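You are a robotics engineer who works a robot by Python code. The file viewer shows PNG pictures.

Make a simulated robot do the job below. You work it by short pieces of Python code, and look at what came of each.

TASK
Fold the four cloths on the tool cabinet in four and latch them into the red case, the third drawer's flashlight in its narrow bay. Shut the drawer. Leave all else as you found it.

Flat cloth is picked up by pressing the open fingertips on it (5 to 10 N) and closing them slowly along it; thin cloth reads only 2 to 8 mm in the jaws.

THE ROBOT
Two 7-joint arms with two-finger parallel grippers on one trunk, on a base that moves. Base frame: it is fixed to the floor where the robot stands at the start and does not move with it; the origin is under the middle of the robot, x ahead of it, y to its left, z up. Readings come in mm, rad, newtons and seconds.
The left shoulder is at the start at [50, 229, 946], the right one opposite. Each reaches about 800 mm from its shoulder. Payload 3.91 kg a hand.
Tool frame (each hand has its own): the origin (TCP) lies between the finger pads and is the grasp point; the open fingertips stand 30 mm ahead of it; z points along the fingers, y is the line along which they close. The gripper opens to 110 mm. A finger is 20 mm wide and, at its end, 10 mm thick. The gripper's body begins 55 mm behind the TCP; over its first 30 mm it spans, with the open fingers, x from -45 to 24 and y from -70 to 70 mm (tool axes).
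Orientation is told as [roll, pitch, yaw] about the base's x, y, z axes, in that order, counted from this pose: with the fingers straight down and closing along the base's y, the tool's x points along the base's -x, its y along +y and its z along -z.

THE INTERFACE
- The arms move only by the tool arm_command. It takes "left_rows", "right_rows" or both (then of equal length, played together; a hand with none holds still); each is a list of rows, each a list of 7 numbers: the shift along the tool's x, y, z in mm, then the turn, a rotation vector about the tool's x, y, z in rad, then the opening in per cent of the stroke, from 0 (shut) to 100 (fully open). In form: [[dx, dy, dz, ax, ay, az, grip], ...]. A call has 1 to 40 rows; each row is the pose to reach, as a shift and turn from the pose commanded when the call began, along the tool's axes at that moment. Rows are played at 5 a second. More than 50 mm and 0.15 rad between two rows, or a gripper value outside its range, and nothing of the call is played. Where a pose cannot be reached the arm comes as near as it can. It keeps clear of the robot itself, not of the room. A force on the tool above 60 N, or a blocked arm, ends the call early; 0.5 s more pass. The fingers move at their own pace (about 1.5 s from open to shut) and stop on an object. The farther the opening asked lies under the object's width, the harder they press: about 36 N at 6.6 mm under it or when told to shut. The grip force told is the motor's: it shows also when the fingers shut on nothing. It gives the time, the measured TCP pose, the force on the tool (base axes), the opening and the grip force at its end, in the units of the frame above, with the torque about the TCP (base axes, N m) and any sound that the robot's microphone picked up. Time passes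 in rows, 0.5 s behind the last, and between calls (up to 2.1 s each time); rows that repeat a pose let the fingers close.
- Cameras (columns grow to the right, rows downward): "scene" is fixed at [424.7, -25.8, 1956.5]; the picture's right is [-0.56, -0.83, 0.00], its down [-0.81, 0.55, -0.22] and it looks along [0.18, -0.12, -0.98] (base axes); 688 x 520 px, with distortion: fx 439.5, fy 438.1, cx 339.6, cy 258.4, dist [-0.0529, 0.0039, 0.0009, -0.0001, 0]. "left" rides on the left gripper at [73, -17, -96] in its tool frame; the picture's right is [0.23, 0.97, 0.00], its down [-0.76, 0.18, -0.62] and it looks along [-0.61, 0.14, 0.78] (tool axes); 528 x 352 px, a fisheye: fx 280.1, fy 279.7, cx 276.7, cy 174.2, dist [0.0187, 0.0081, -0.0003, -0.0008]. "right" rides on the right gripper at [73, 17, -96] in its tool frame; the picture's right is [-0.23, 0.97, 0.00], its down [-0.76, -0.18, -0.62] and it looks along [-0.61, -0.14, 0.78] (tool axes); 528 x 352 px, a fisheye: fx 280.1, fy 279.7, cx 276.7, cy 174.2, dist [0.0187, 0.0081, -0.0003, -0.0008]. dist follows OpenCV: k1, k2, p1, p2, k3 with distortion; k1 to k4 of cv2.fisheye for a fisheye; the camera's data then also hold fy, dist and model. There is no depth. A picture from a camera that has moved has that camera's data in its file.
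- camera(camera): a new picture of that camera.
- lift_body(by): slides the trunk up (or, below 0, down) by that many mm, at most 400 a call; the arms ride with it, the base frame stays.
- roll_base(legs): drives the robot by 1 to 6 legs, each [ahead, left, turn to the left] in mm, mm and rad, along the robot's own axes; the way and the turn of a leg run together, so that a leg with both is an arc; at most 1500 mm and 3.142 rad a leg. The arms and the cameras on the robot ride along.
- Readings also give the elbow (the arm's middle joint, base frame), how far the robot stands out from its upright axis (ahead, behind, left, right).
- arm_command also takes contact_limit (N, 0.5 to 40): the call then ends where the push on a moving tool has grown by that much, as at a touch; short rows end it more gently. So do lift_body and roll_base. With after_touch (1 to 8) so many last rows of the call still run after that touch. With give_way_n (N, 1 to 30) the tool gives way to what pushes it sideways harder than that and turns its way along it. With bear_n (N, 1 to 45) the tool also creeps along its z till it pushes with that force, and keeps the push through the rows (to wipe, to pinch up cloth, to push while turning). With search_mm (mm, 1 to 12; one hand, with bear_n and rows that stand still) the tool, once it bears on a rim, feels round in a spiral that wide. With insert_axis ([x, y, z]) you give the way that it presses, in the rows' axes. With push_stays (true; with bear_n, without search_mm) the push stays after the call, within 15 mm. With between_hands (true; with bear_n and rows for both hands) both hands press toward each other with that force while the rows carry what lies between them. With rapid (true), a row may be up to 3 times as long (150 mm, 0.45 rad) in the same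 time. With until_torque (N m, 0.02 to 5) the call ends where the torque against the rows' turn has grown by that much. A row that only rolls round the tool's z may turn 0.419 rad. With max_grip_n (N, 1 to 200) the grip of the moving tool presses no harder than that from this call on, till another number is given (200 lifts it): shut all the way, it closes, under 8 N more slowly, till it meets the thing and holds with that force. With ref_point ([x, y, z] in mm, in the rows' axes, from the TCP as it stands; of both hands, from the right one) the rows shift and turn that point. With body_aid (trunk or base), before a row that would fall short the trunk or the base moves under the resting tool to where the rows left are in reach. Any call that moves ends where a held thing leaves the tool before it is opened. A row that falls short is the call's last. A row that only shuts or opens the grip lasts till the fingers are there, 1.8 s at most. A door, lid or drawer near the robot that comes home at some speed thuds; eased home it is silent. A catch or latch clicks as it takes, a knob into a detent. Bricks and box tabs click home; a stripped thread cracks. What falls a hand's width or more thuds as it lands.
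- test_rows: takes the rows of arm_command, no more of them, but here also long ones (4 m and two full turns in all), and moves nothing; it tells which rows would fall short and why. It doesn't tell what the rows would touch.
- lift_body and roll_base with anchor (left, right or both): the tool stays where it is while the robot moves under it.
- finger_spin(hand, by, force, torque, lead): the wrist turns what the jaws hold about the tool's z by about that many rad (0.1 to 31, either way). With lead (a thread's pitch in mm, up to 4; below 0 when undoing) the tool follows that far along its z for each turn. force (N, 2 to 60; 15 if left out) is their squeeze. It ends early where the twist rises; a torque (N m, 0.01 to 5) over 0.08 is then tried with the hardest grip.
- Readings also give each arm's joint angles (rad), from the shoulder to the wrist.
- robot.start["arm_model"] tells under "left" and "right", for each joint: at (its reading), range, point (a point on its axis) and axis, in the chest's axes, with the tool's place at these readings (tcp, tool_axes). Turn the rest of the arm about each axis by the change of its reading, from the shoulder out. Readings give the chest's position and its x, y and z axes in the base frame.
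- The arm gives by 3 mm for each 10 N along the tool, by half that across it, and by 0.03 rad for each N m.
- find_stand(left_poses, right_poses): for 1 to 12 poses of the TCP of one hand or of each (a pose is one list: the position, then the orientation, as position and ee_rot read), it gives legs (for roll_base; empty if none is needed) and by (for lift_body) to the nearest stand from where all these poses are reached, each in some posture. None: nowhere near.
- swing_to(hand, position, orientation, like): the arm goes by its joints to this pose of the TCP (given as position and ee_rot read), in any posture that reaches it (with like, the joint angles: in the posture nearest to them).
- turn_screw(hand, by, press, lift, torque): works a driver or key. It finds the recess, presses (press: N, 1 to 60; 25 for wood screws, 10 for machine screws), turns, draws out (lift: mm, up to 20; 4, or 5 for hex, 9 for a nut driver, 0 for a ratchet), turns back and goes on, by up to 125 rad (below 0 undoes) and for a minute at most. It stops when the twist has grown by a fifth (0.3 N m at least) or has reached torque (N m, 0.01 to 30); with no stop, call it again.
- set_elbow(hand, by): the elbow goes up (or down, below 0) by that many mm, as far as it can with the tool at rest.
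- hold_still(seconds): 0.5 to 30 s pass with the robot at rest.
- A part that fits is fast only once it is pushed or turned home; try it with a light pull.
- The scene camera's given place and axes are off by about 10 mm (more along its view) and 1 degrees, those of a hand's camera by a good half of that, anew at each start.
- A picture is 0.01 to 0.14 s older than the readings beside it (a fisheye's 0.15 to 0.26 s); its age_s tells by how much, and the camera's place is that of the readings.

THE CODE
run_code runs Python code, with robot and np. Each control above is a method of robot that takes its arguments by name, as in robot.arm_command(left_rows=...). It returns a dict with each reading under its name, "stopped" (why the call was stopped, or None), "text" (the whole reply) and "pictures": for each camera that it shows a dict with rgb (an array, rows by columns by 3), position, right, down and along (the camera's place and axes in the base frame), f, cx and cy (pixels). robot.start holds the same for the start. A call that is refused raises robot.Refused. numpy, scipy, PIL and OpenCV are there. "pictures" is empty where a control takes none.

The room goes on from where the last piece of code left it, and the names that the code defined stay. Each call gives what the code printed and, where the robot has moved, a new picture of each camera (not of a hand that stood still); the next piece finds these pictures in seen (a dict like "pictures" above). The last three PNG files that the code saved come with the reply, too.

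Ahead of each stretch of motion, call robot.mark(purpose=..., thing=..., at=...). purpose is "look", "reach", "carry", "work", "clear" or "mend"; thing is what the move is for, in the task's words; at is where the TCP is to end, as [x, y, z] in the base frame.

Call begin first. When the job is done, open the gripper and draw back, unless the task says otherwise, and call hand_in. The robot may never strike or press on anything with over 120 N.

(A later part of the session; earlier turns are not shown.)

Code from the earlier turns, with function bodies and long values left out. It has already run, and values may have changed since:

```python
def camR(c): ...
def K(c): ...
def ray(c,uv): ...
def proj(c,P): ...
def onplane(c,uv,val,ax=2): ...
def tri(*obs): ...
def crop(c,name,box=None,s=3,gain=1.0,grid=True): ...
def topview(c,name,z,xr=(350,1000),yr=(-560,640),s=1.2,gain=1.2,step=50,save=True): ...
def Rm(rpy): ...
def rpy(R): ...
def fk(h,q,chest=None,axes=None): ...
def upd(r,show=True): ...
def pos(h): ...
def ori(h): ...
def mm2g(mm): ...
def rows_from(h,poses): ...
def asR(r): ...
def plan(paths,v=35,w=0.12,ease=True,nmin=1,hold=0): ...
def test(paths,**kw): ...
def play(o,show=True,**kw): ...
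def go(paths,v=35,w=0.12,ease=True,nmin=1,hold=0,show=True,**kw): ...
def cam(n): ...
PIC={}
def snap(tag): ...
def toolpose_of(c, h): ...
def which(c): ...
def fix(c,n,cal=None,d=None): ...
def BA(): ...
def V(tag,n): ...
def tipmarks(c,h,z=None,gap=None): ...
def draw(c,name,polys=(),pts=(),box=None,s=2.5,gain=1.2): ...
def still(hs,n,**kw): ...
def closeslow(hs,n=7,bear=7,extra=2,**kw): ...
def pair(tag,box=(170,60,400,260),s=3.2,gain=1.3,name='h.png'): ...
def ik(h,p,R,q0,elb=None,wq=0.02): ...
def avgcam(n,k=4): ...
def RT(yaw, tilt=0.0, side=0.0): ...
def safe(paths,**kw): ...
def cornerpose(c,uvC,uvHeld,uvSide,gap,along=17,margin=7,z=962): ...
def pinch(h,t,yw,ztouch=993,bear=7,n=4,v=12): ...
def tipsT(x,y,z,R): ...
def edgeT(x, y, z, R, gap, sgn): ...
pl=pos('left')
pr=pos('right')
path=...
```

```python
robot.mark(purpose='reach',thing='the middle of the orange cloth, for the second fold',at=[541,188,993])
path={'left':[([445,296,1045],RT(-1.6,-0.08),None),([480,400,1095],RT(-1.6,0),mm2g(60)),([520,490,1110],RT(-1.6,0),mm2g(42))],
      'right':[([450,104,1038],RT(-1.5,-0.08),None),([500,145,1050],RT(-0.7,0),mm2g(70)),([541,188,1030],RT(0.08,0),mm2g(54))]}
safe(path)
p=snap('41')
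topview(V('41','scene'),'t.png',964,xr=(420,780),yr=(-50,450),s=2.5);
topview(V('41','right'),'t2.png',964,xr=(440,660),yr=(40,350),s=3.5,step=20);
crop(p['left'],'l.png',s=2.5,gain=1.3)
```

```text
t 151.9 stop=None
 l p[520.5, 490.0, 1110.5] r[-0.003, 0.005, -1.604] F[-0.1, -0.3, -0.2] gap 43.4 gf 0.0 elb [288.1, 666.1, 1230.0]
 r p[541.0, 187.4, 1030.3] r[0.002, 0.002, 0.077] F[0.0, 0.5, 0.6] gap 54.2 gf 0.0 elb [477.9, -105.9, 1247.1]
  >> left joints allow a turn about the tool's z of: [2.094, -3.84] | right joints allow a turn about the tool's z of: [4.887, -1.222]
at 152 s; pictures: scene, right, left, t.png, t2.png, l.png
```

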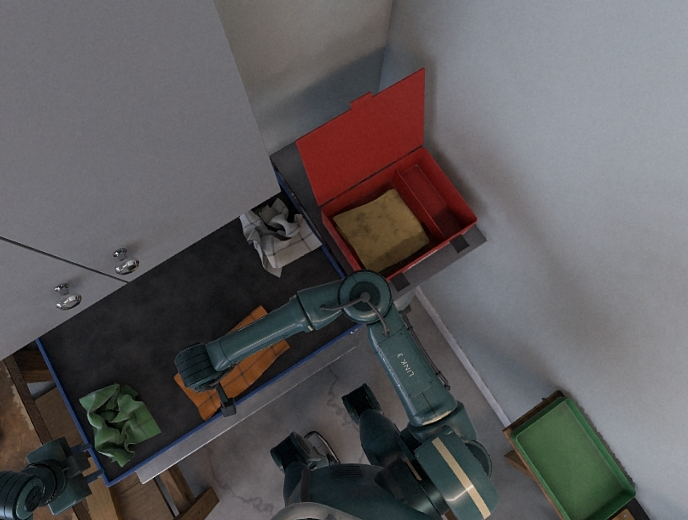

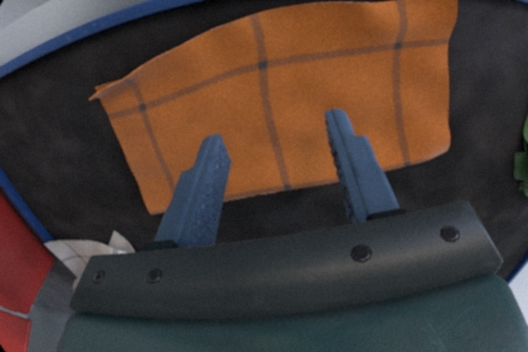

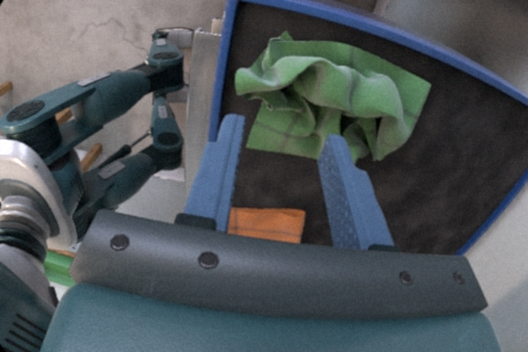

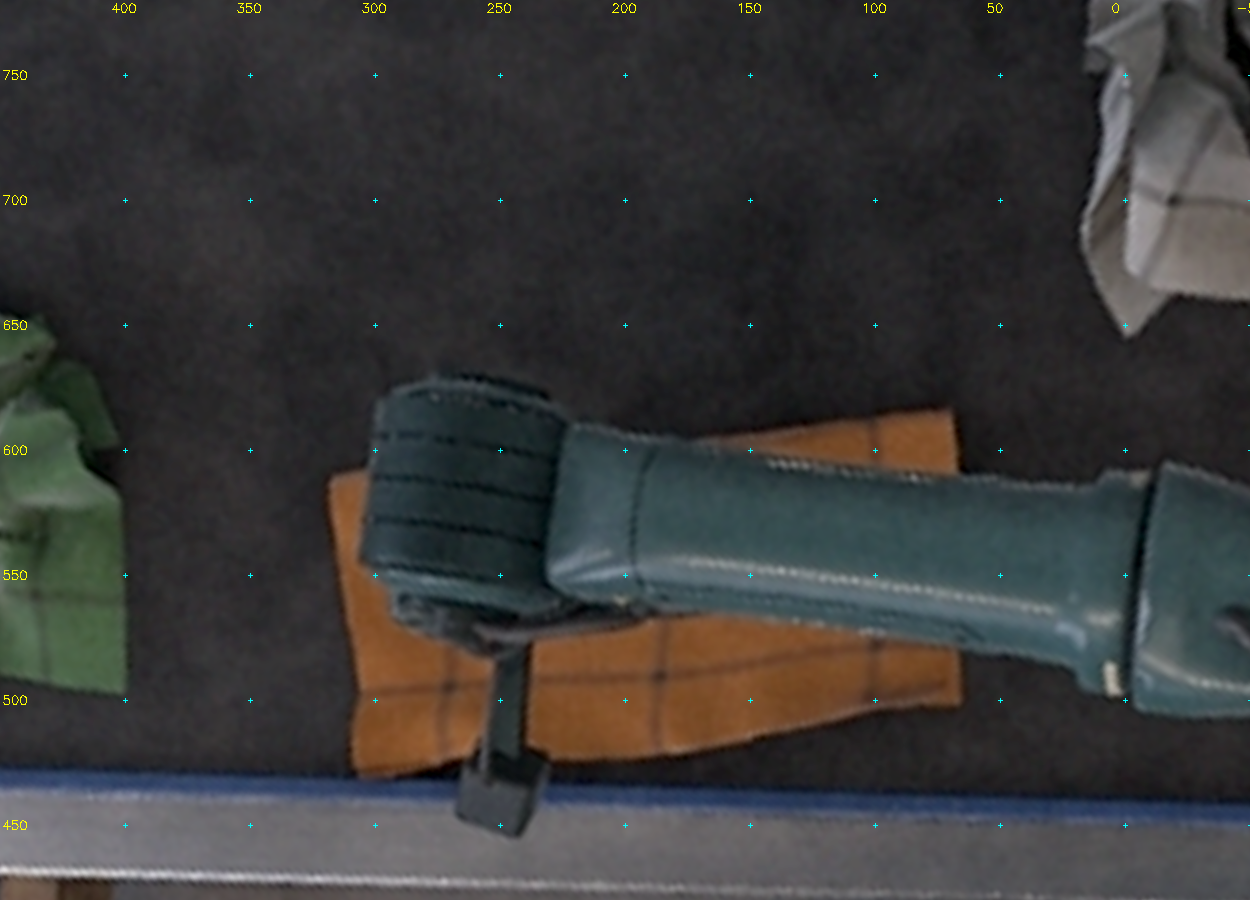

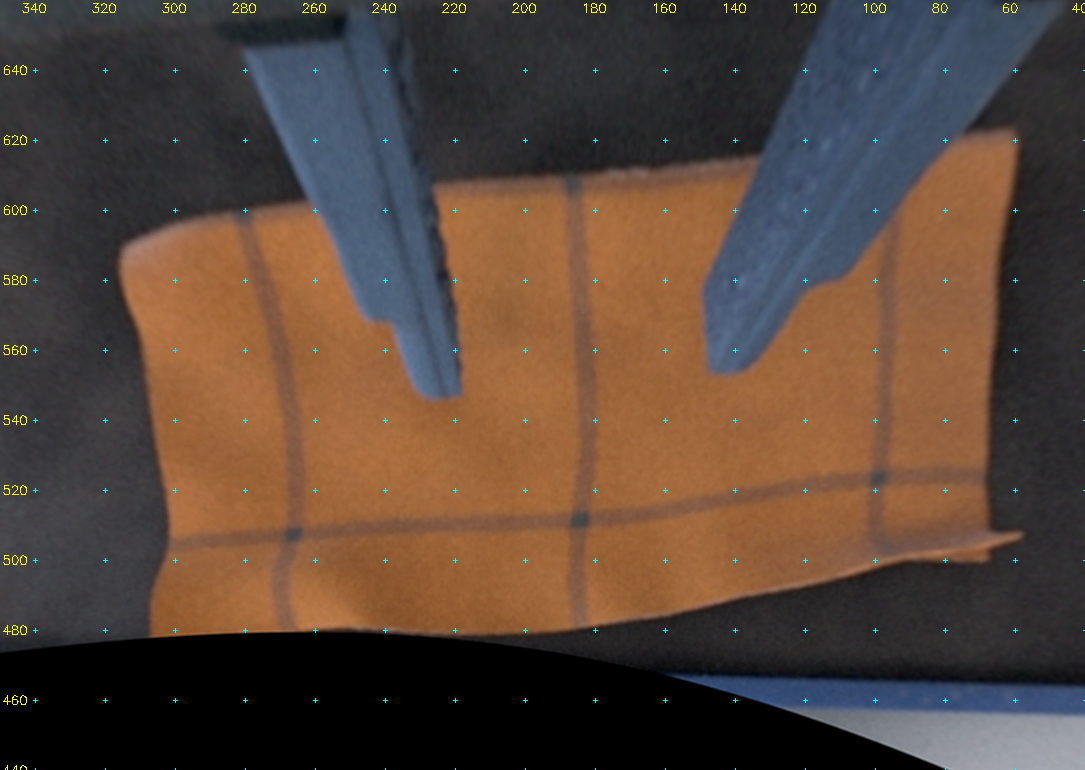

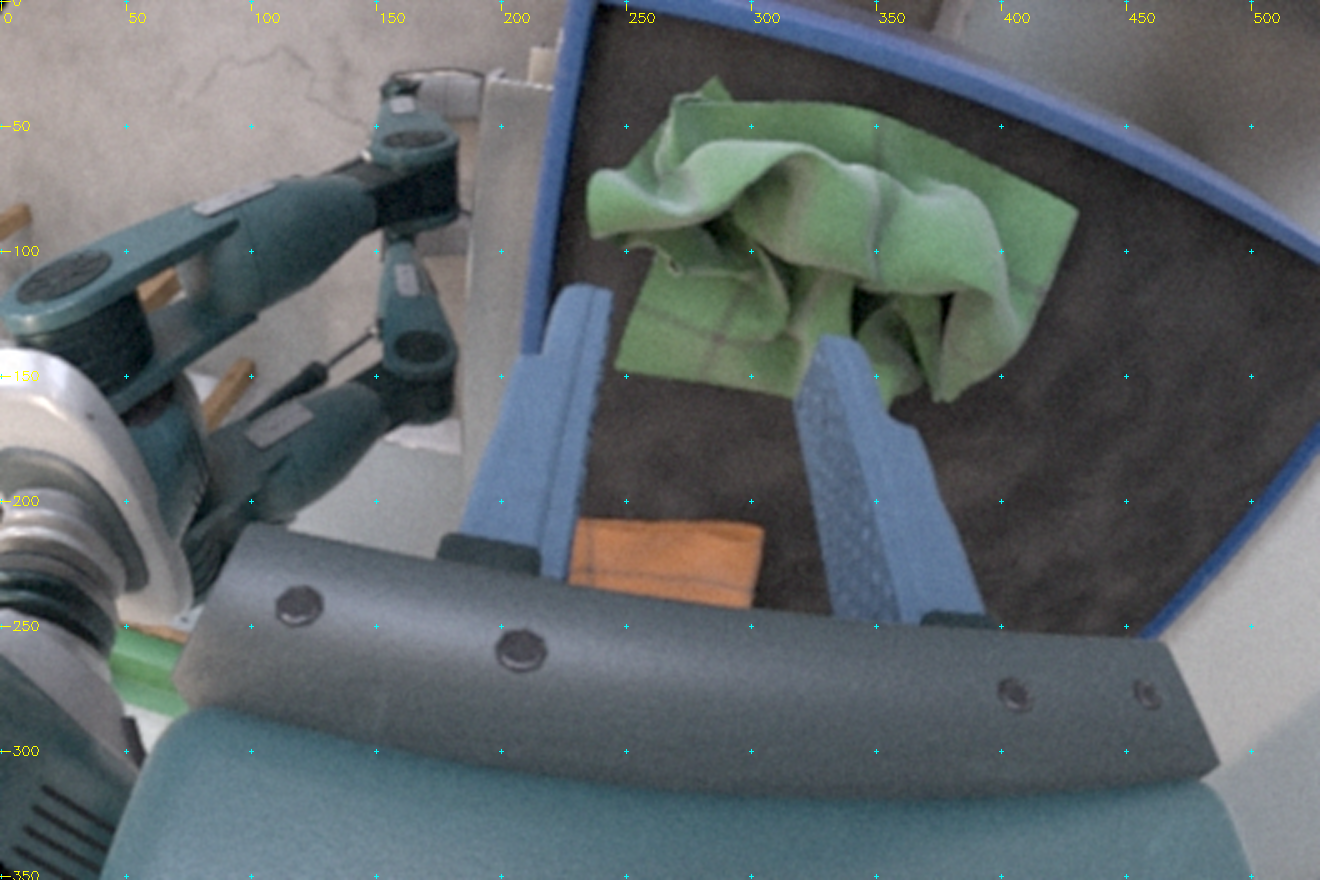

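```python
robot.mark(purpose='work',thing='pinch the orange cloth along its second fold',at=[544,185,992])
r=pinch('right',[544,185],0.06,ztouch=994,bear=8,n=4)
p=snap('42')
crop(p['right'],'r.png',s=2.5,gain=1.2)
```

```text
t 153.9 stop=None
 l p[519.6, 489.7, 1110.2] r[-0.002, 0.005, -1.604] F[-0.3, -0.2, -0.1] gap 43.4 gf 0.0 elb [288.1, 666.1, 1230.0]
 r p[544.1, 185.2, 990.1] r[-0.001, -0.009, 0.068] F[-0.3, -1.3, 9.1] gap 54.2 gf 0.1 elb [480.0, -104.8, 1226.0]
  >> right joints allow a turn about the tool's z of: [5.236, -1.222]
t 161.1 stop=None
 l p[519.7, 489.8, 1110.1] r[-0.002, 0.005, -1.604] F[-0.4, -0.1, -0.1] gap 43.4 gf 0.1 elb [288.1, 666.1, 1230.0]
 r p[544.2, 185.7, 990.3] r[-0.002, -0.007, 0.063] F[-0.2, -0.6, 6.8] gap 5.2 gf 5.4 elb [480.0, -104.8, 1226.0]
  >> right joints allow a turn about the tool's z of: [5.236, -1.222]
at 161 s; pictures: scene, right, r.png
```

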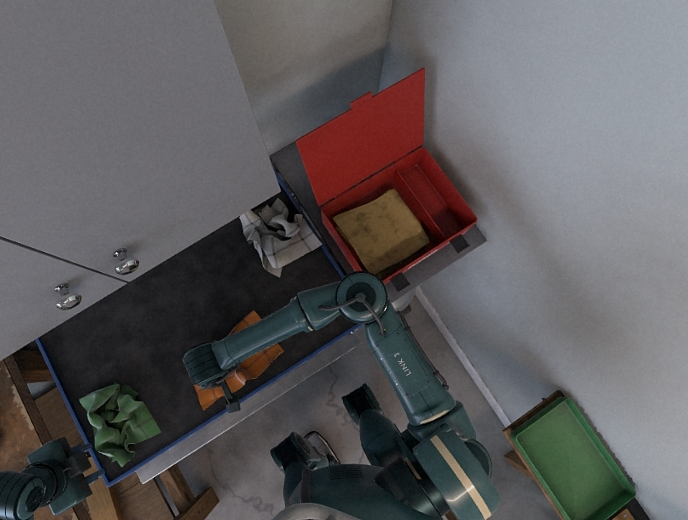

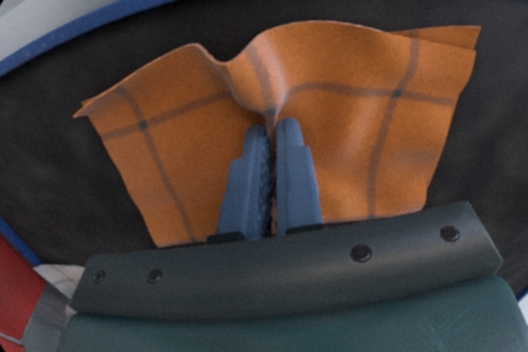

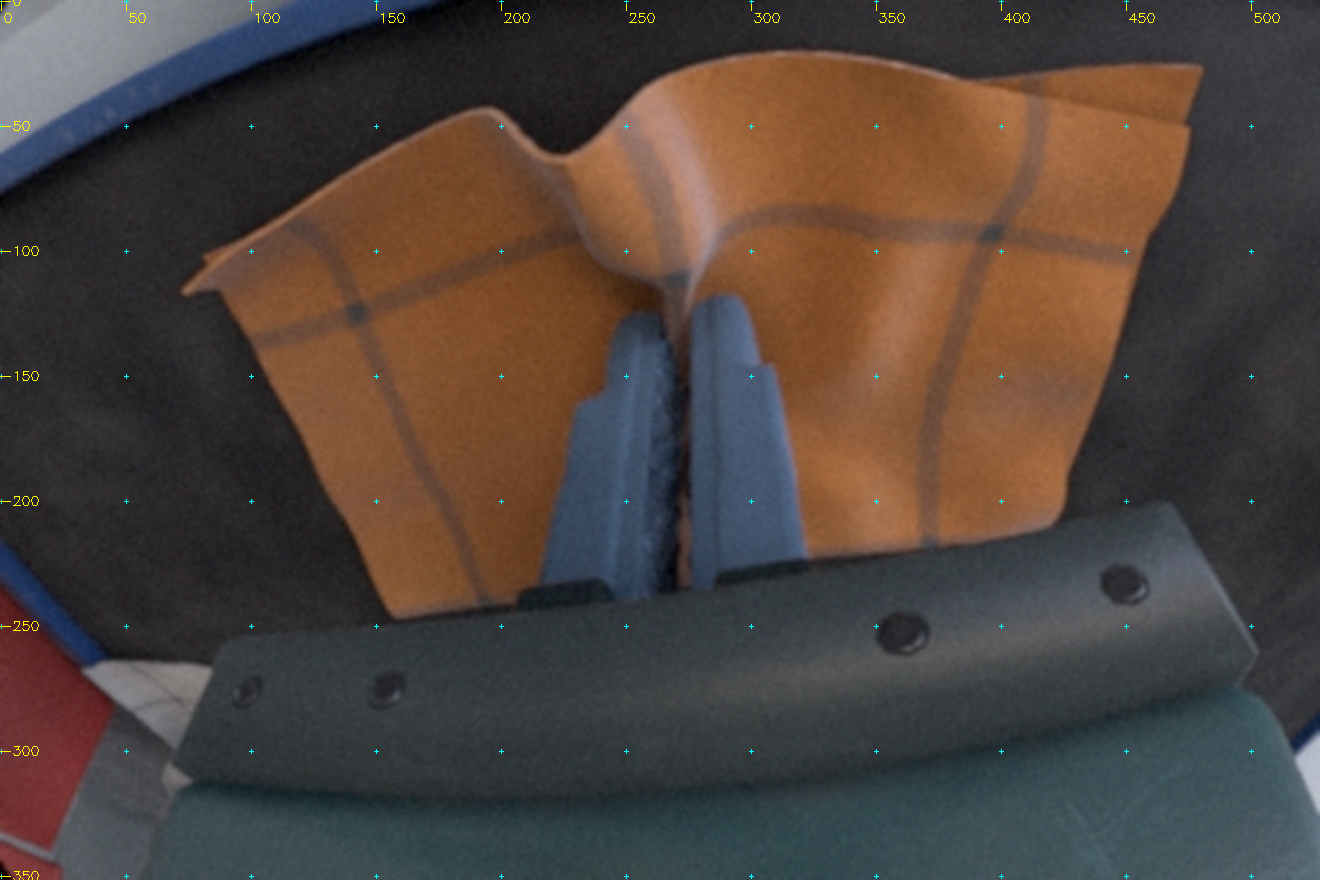

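```python
robot.mark(purpose='carry',thing='the orange cloth, folded in four, to the red case',at=[612,-288,1030])
path={'right':[([546,185,1050],None,0),([556,170,1125],[0,0,0.02],0),([590,40,1160],[0,0,-0.04],0),([606,-60,1160],[0,0,-0.05],0)]}
safe(path,v=26)
p=snap('43')
crop(p['right'],'r.png',s=2.5,gain=1.2)
crop(p['scene'],'s.png',box=(200,180,400,360),s=5,gain=1.3)
```

```text
t 164.7 stop=None
 l p[520.2, 490.0, 1109.8] r[-0.004, 0.004, -1.603] F[-0.4, -0.2, -0.1] gap 43.4 gf 0.0 elb [287.0, 666.1, 1231.0]
 r p[606.4, -60.9, 1156.8] r[-0.002, 0.003, -0.049] F[-0.2, 0.2, 0.3] gap 2.8 gf 36.2 elb [403.0, -271.0, 1281.0]
  >> right joints allow a turn about the tool's z of: [5.411, -0.698]
at 165 s; pictures: scene, right, r.png, s.png
```

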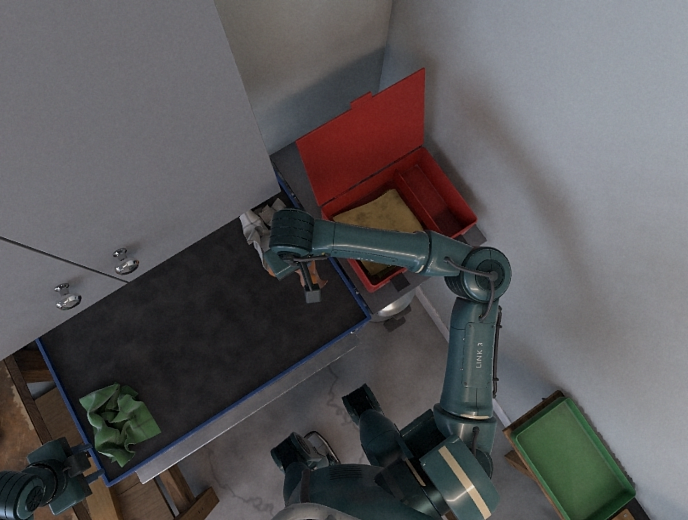

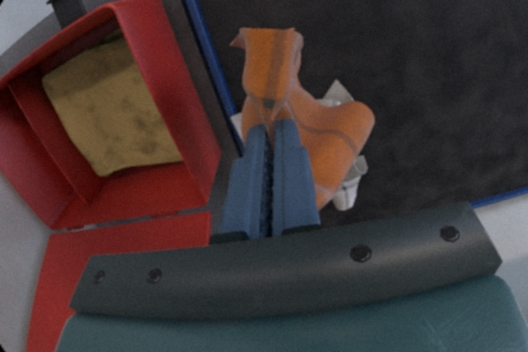

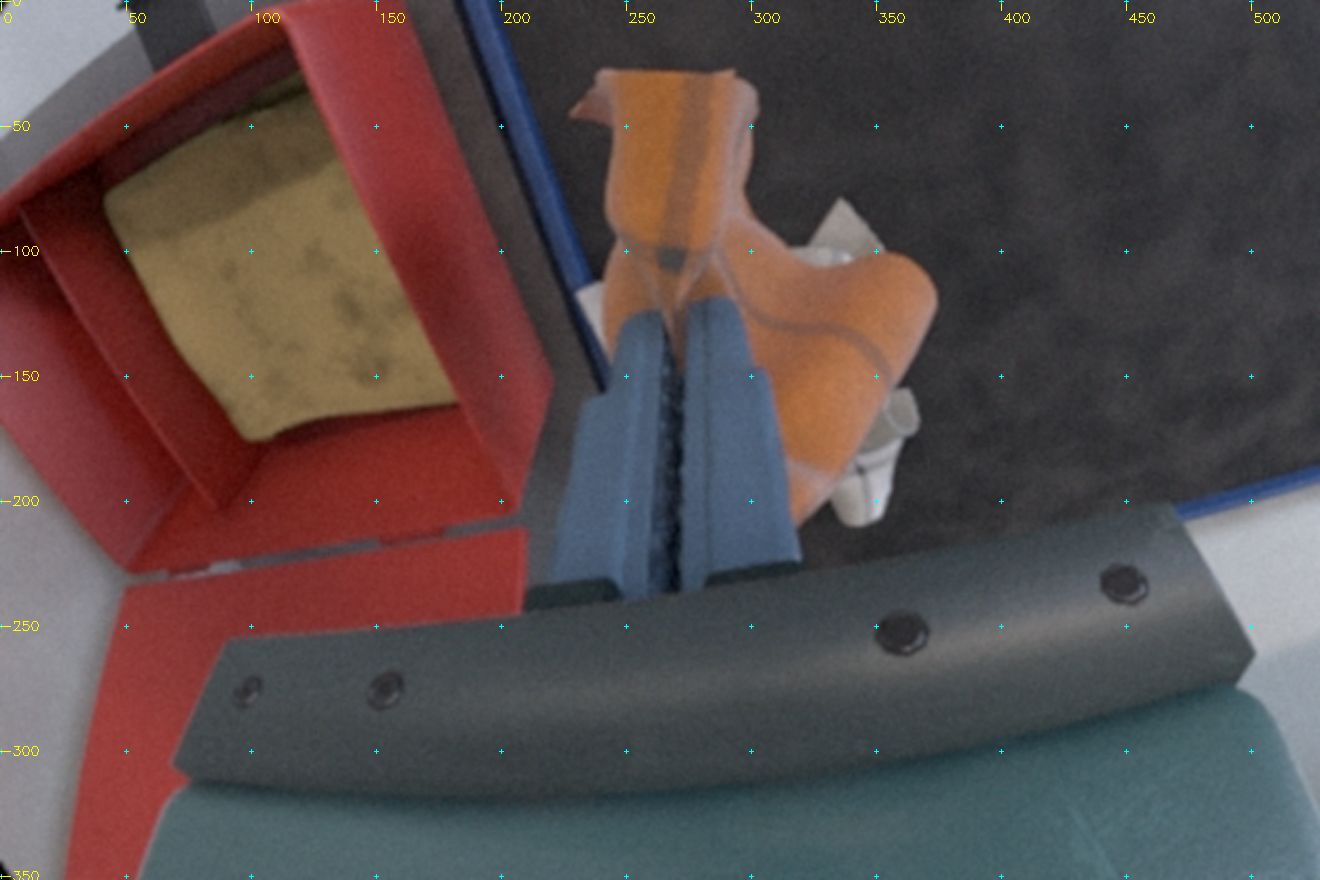

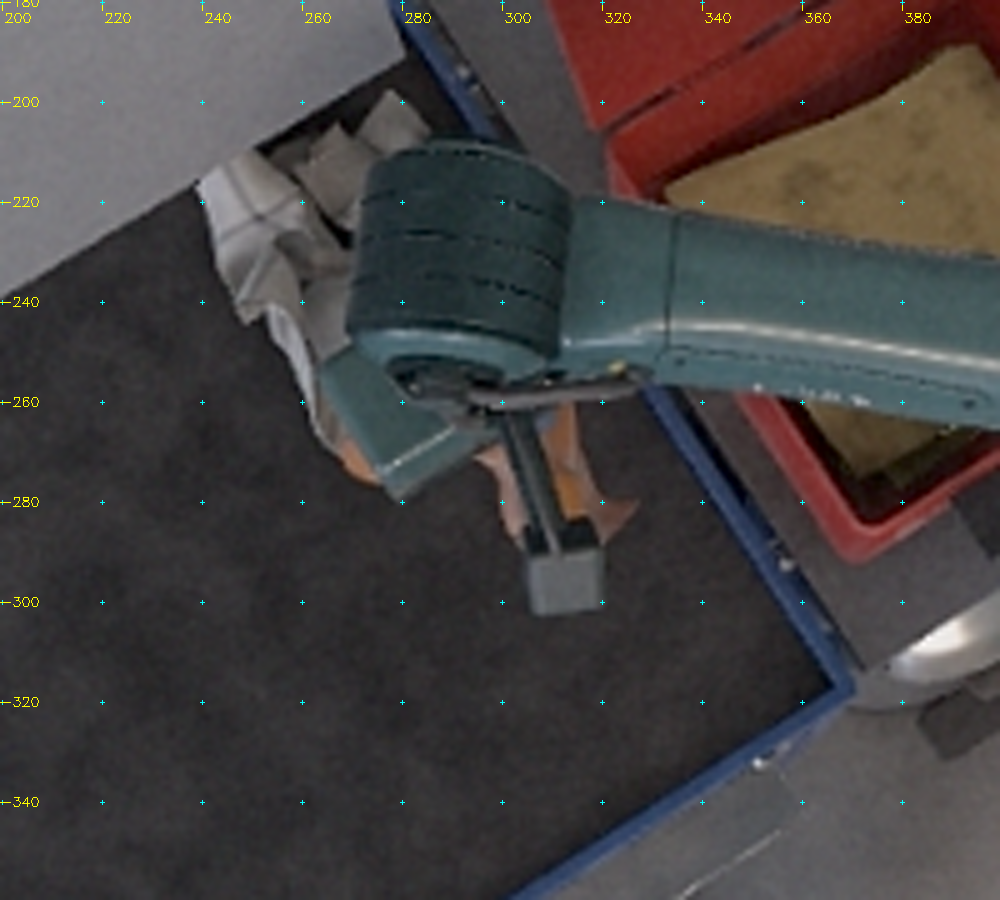

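```python
path={'right':[([608,-135,1146],None,0),([608,-175,1122],None,0),([607,-215,1096],None,0)]}
safe(path,v=18)
p=snap('44')
crop(p['right'],'r.png',s=2.5,gain=1.2)
topview(V('44','scene'),'t.png',1050,xr=(430,760),yr=(-470,-50),s=3);
```

```text
t 168.0 stop=None
 l p[520.2, 489.9, 1109.8] r[-0.004, 0.004, -1.603] F[-0.4, -0.2, 0.0] gap 43.4 gf 0.0 elb [288.2, 666.0, 1230.1]
 r p[607.0, -214.7, 1095.1] r[-0.003, 0.005, -0.049] F[-0.1, 0.4, 0.4] gap 2.8 gf 36.4 elb [338.0, -338.0, 1241.9]
  >> right joints allow a turn about the tool's z of: [5.585, -0.349]
at 169 s; pictures: scene, right, r.png, t.png
```

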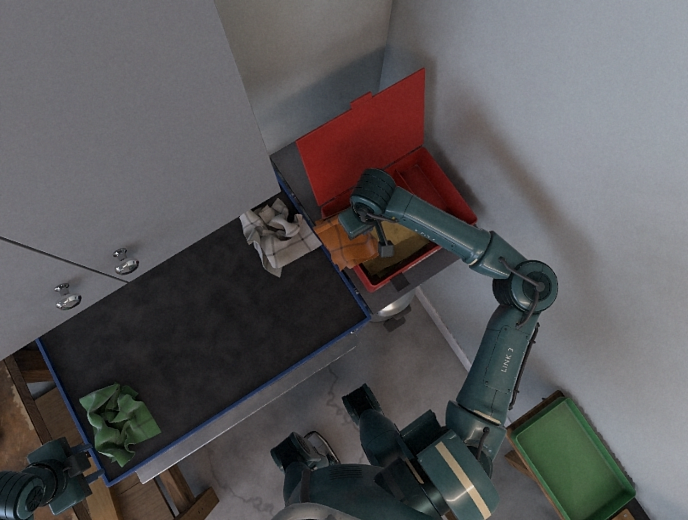

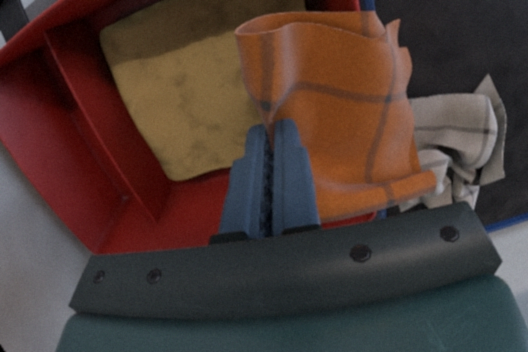

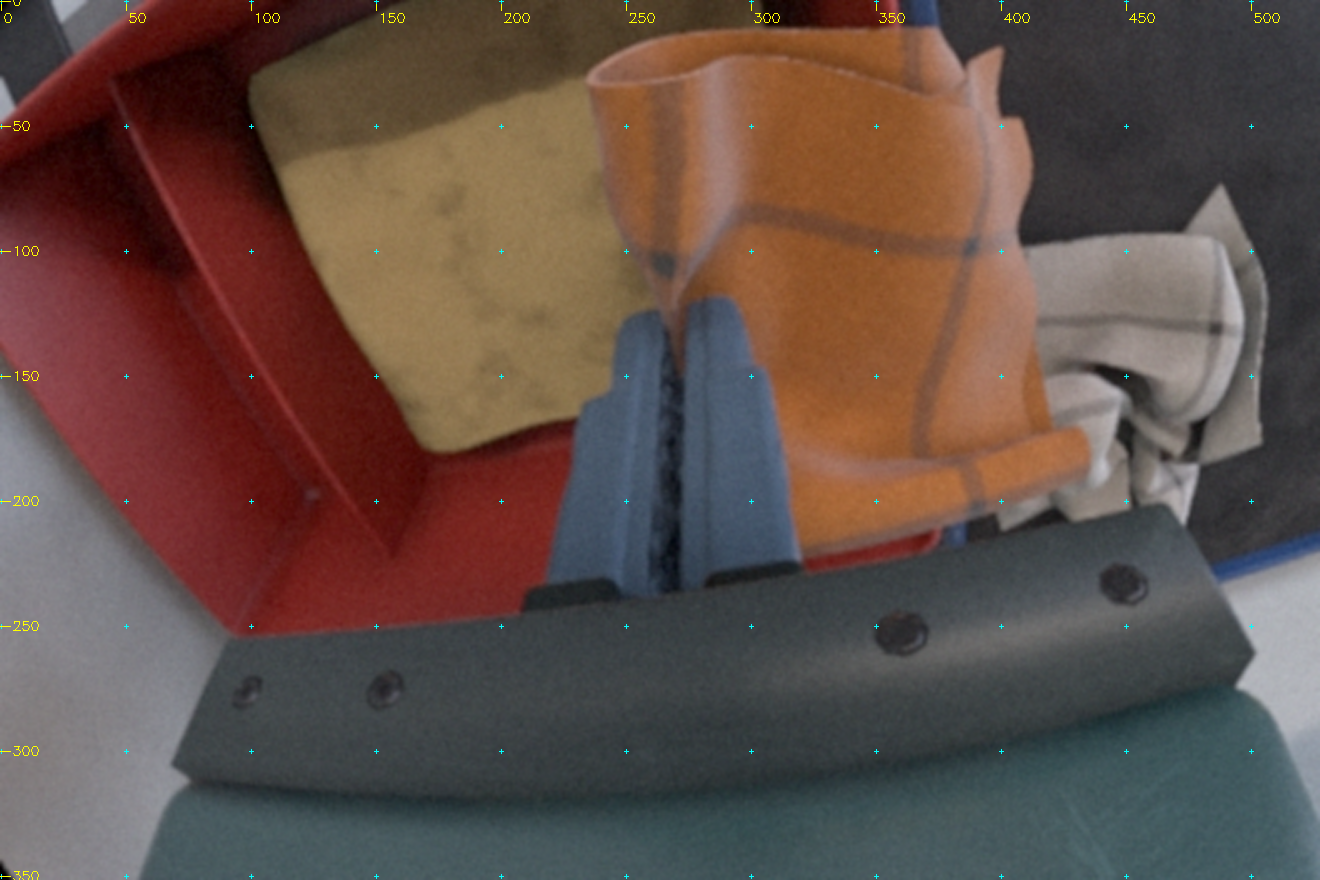

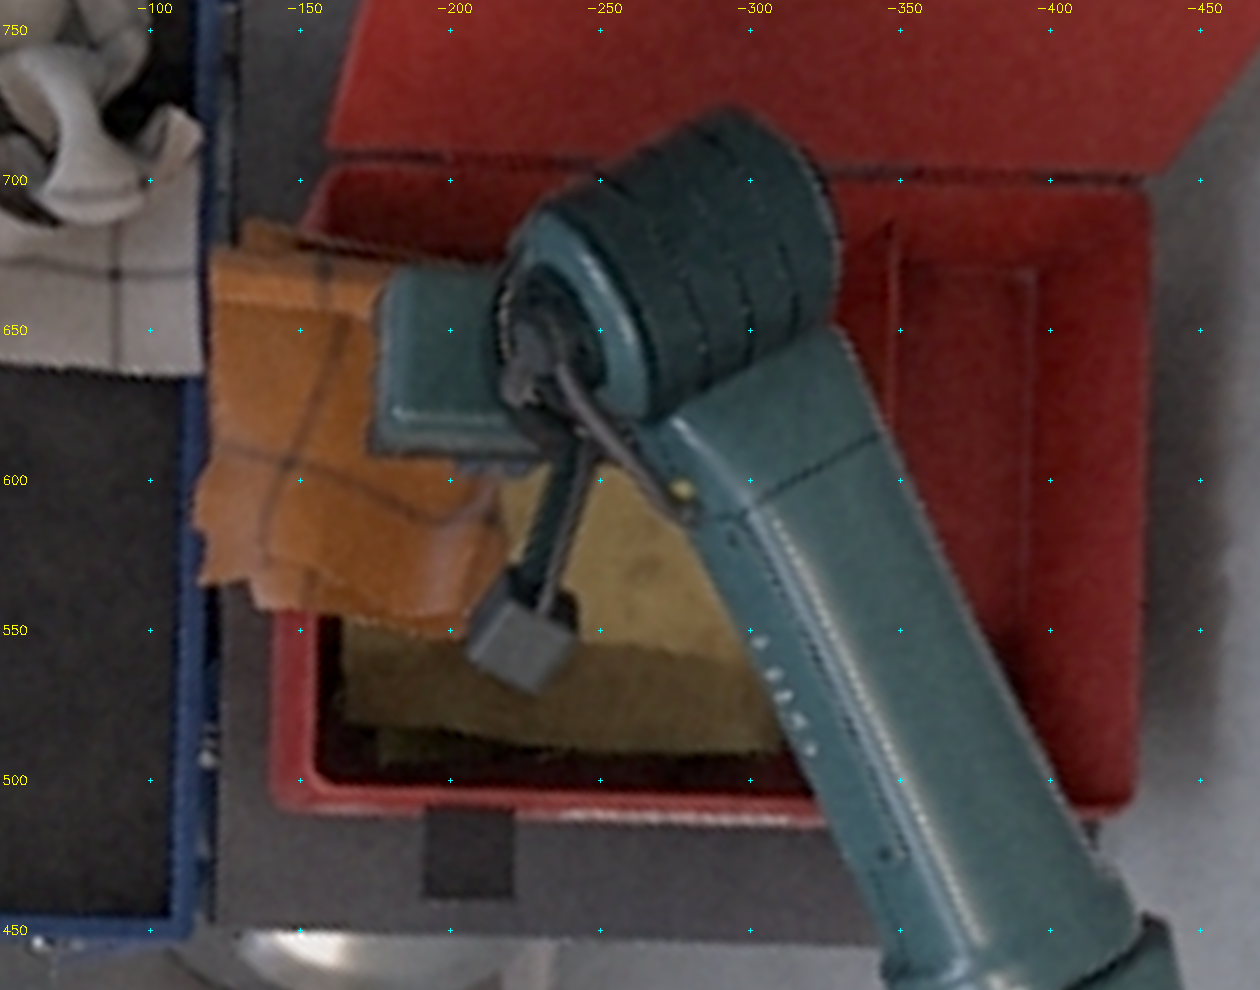

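```python
path={'right':[([607,-250,1062],RT(-0.1,0,0.12),0),(tipsT(606,-270,1008,RT(-0.1,0,0.25)),RT(-0.1,0,0.25),0),(tipsT(606,-290,999,RT(-0.1,0,0.3)),RT(-0.1,0,0.3),0)]}
safe(path,v=14)
p=snap('45')
crop(p['right'],'r.png',s=2.5,gain=1.4)
topview(V('45','scene'),'t.png',990,xr=(430,760),yr=(-500,-80),s=3,gain=1.5);
```

```text
t 171.1 stop=None
 l p[520.2, 490.0, 1109.7] r[-0.004, 0.004, -1.603] F[-0.5, -0.3, 0.0] gap 43.4 gf 0.0 elb [288.2, 666.0, 1230.1]
 r p[606.3, -298.4, 1028.0] r[0.3, 0.026, -0.093] F[-0.3, 0.3, 0.7] gap 2.8 gf 36.0 elb [305.0, -359.1, 1208.0]
  >> right joints allow a turn about the tool's z of: [5.934, 0.0]
at 171 s; pictures: scene, right, r.png, t.png
```

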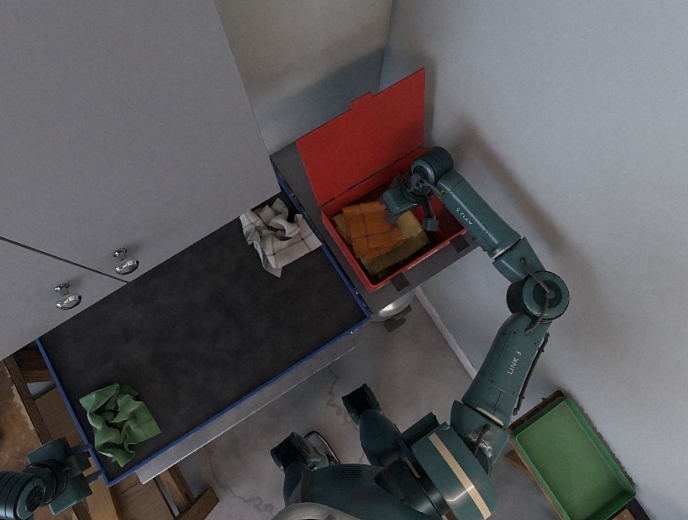

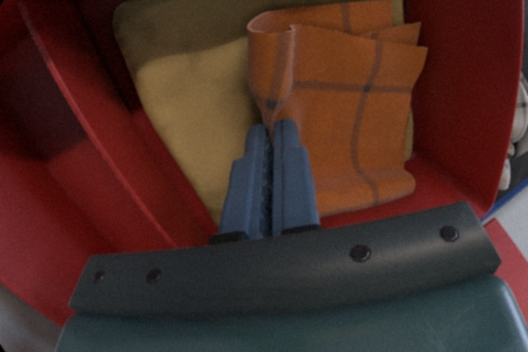

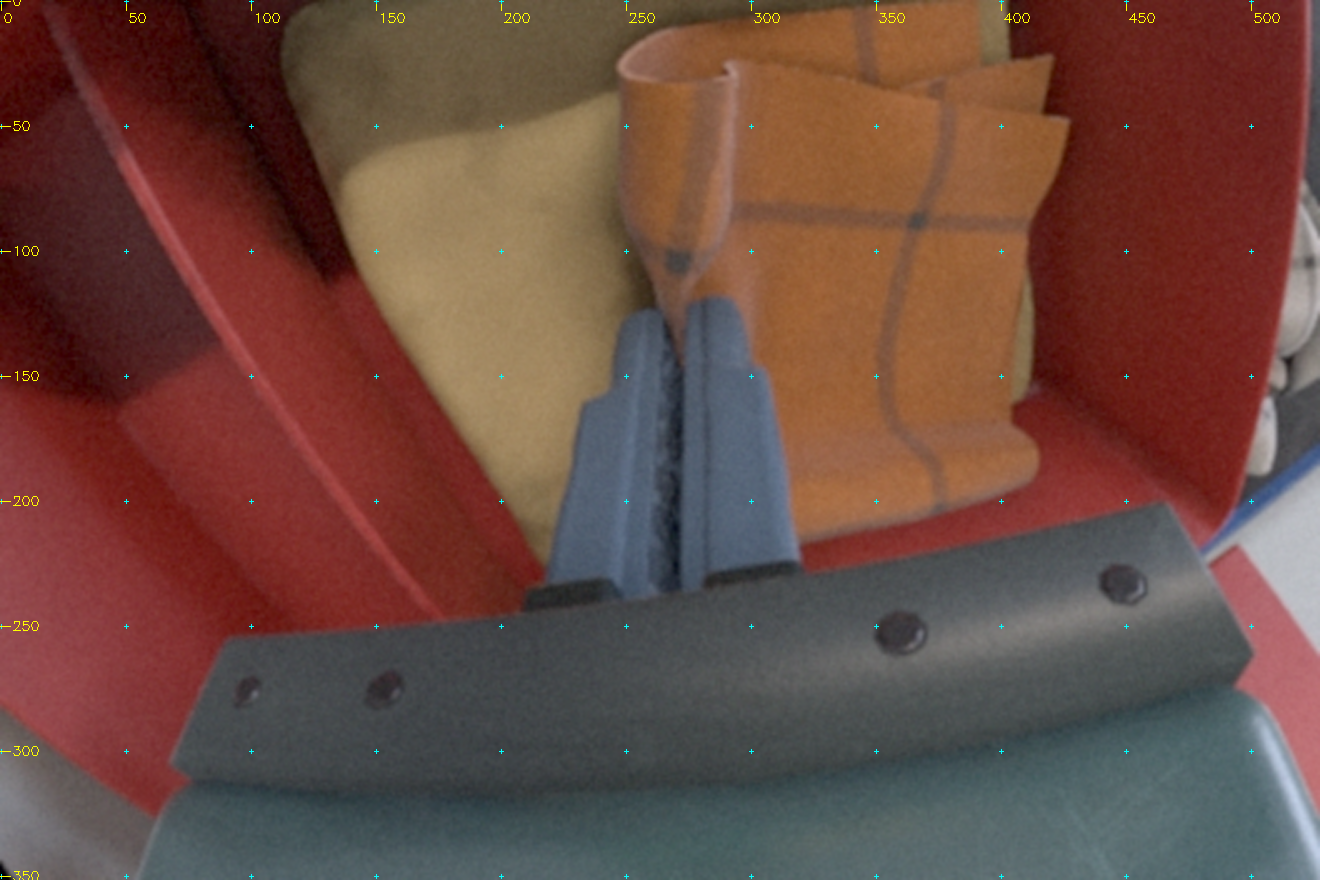

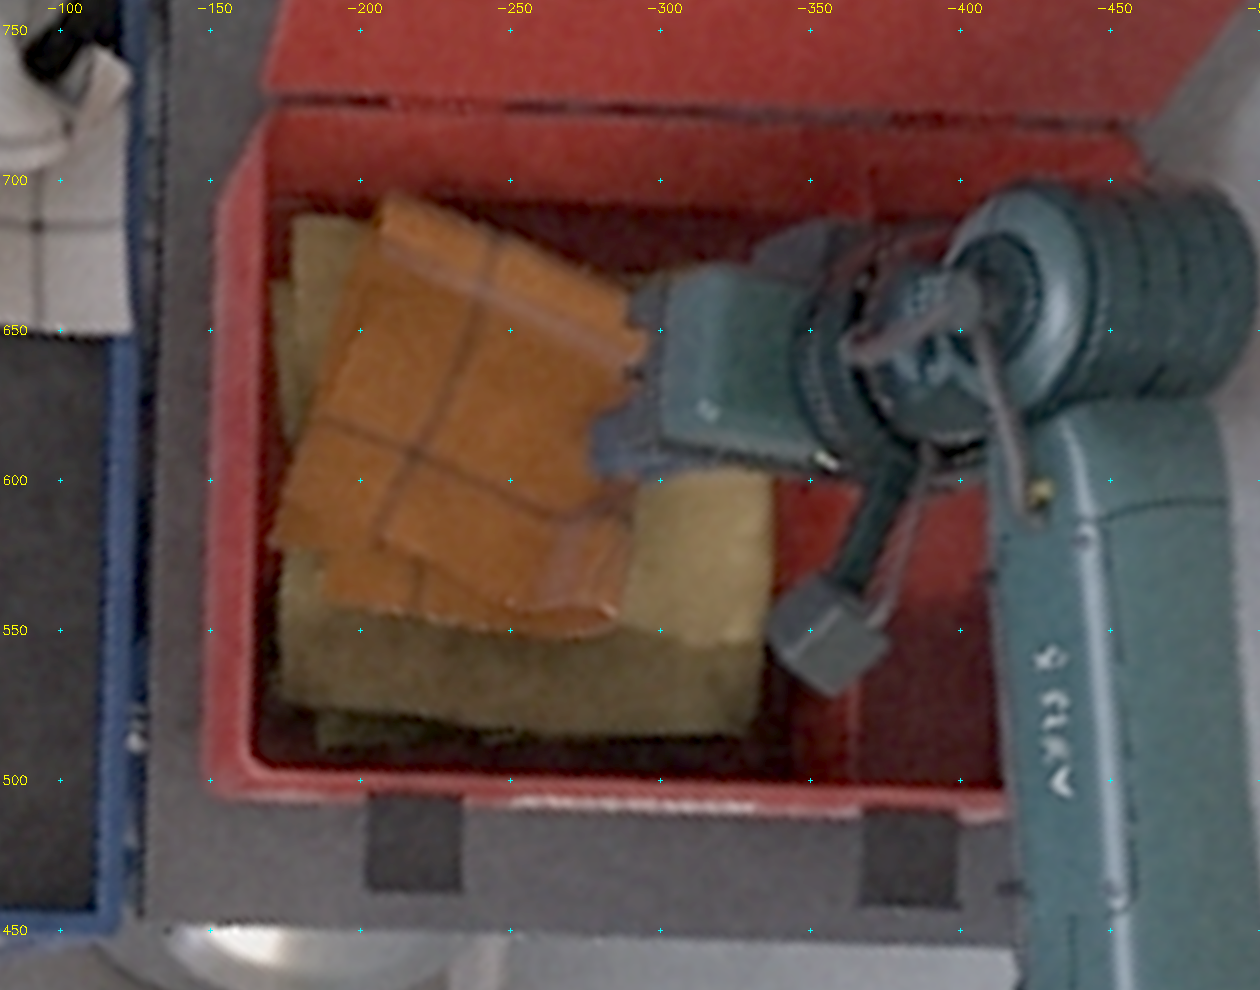

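```python
robot.mark(purpose='mend',thing='lay the orange cloth straight in the red case',at=[596,-290,1030])
path={'right':[([604,-275,1090],RT(-0.15,0,0.1),0),([598,-245,1165],RT(-0.6,0,0),0),([580,-160,1195],RT(-1.9,0,0),0),([578,-95,1175],RT(-3.17,0,0),0)]}
safe(path,v=24,w=0.135)
p=snap('46')
crop(p['right'],'r.png',s=2.5,gain=1.2)
crop(p['scene'],'s.png',box=(220,180,420,360),s=5,gain=1.3)
```

```text
t 177.0 stop=None
 l p[520.2, 490.0, 1109.8] r[-0.004, 0.003, -1.604] F[-0.4, -0.4, 0.1] gap 43.4 gf 0.1 elb [288.2, 666.0, 1230.1]
 r p[578.7, -95.3, 1175.0] r[-0.002, 0.0, 3.112] F[-0.3, 0.0, 0.3] gap 2.8 gf 35.7 elb [366.0, -299.2, 1305.2]
  >> right joints allow a turn about the tool's z of: [2.269, -3.84]
at 178 s; pictures: scene, right, r.png, s.png
```

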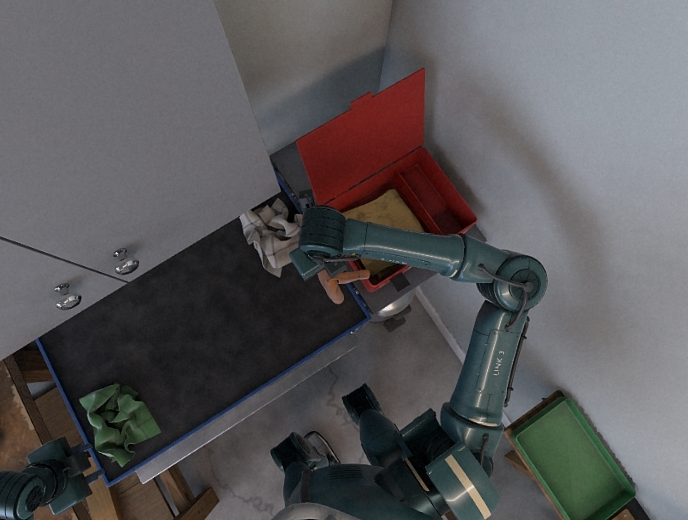

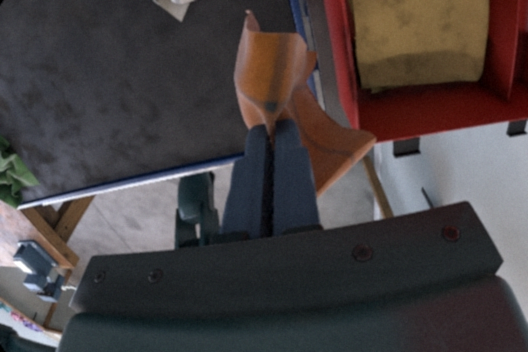

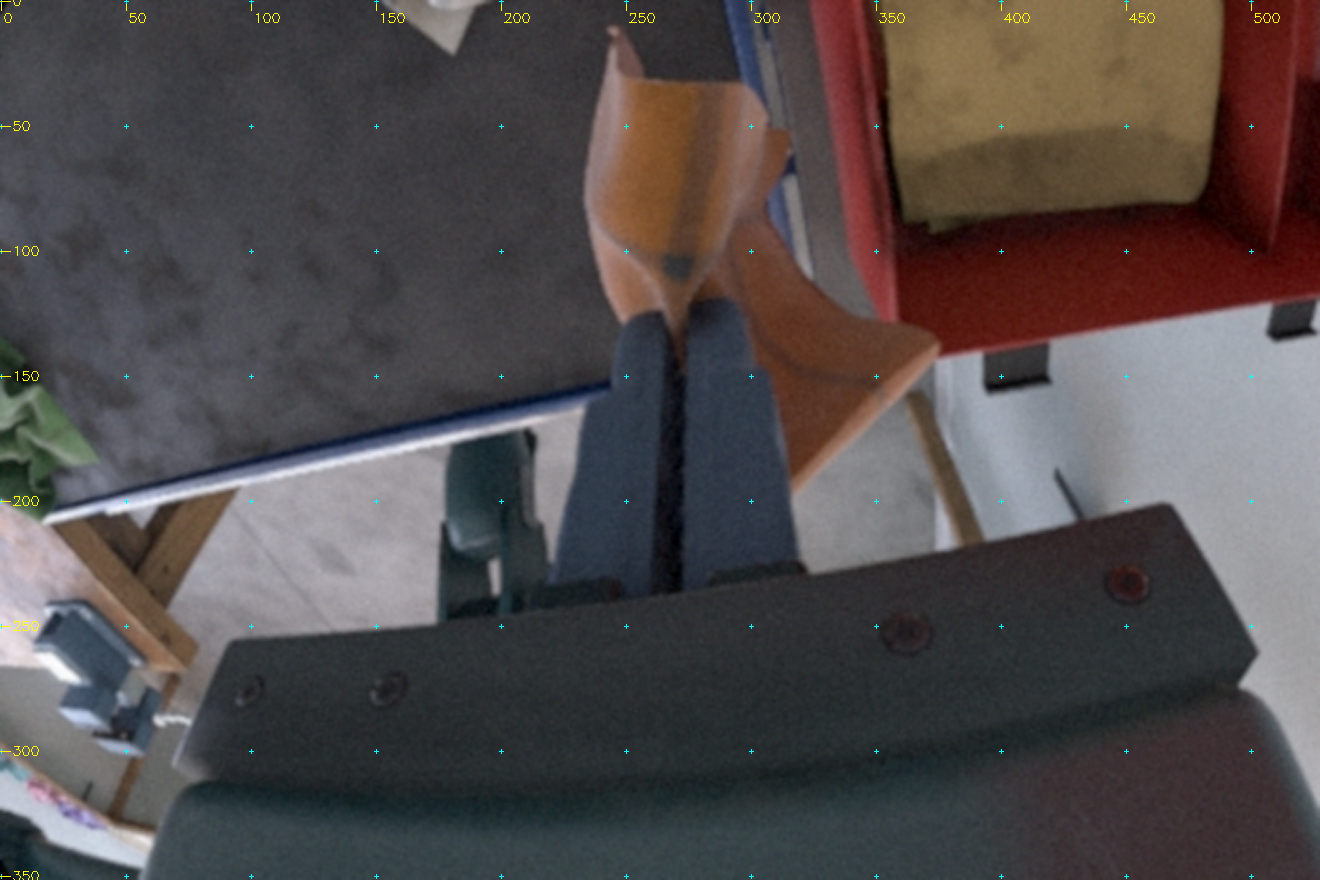

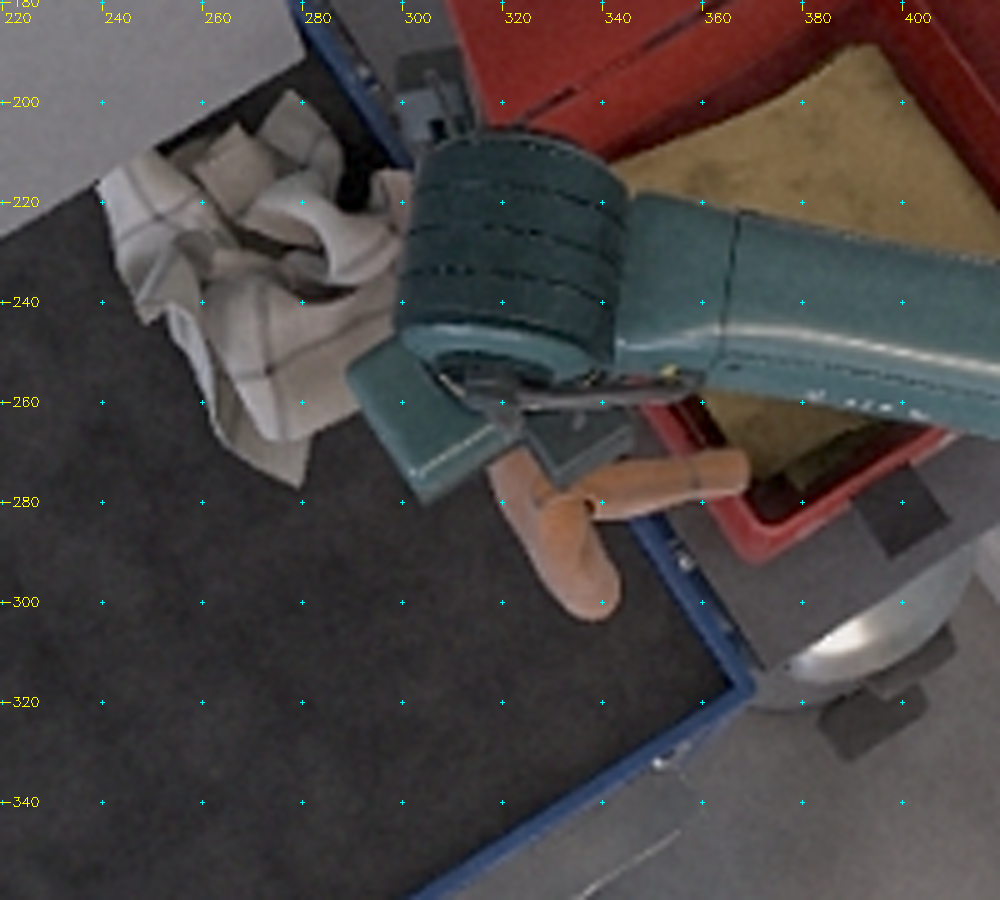

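```python
path={'right':[([568,-66,1160],RT(-3.3),0),([564,-66,1132],RT(-3.42),0),([580,-120,1128],RT(-3.35),0),([595,-170,1118],RT(-3.2),0),([598,-213,1096],RT(-3.17),0)]}
safe(path,v=18)
p=snap('47')
crop(p['right'],'r.png',s=2.5,gain=1.4)
topview(V('47','scene'),'t.png',1050,xr=(430,760),yr=(-470,-50),s=3);
```

```text
t 181.2 stop=None
 l p[520.1, 489.9, 1109.8] r[-0.003, 0.004, -1.602] F[-0.4, -0.4, 0.1] gap 43.4 gf 0.1 elb [288.2, 666.0, 1230.1]
 r p[597.4, -213.0, 1095.6] r[-0.003, 0.002, 3.11] F[-0.1, 0.2, 0.7] gap 2.8 gf 36.2 elb [327.1, -342.0, 1258.1]
  >> right joints allow a turn about the tool's z of: [2.443, -3.491]
at 181 s; pictures: scene, right, r.png, t.png
```

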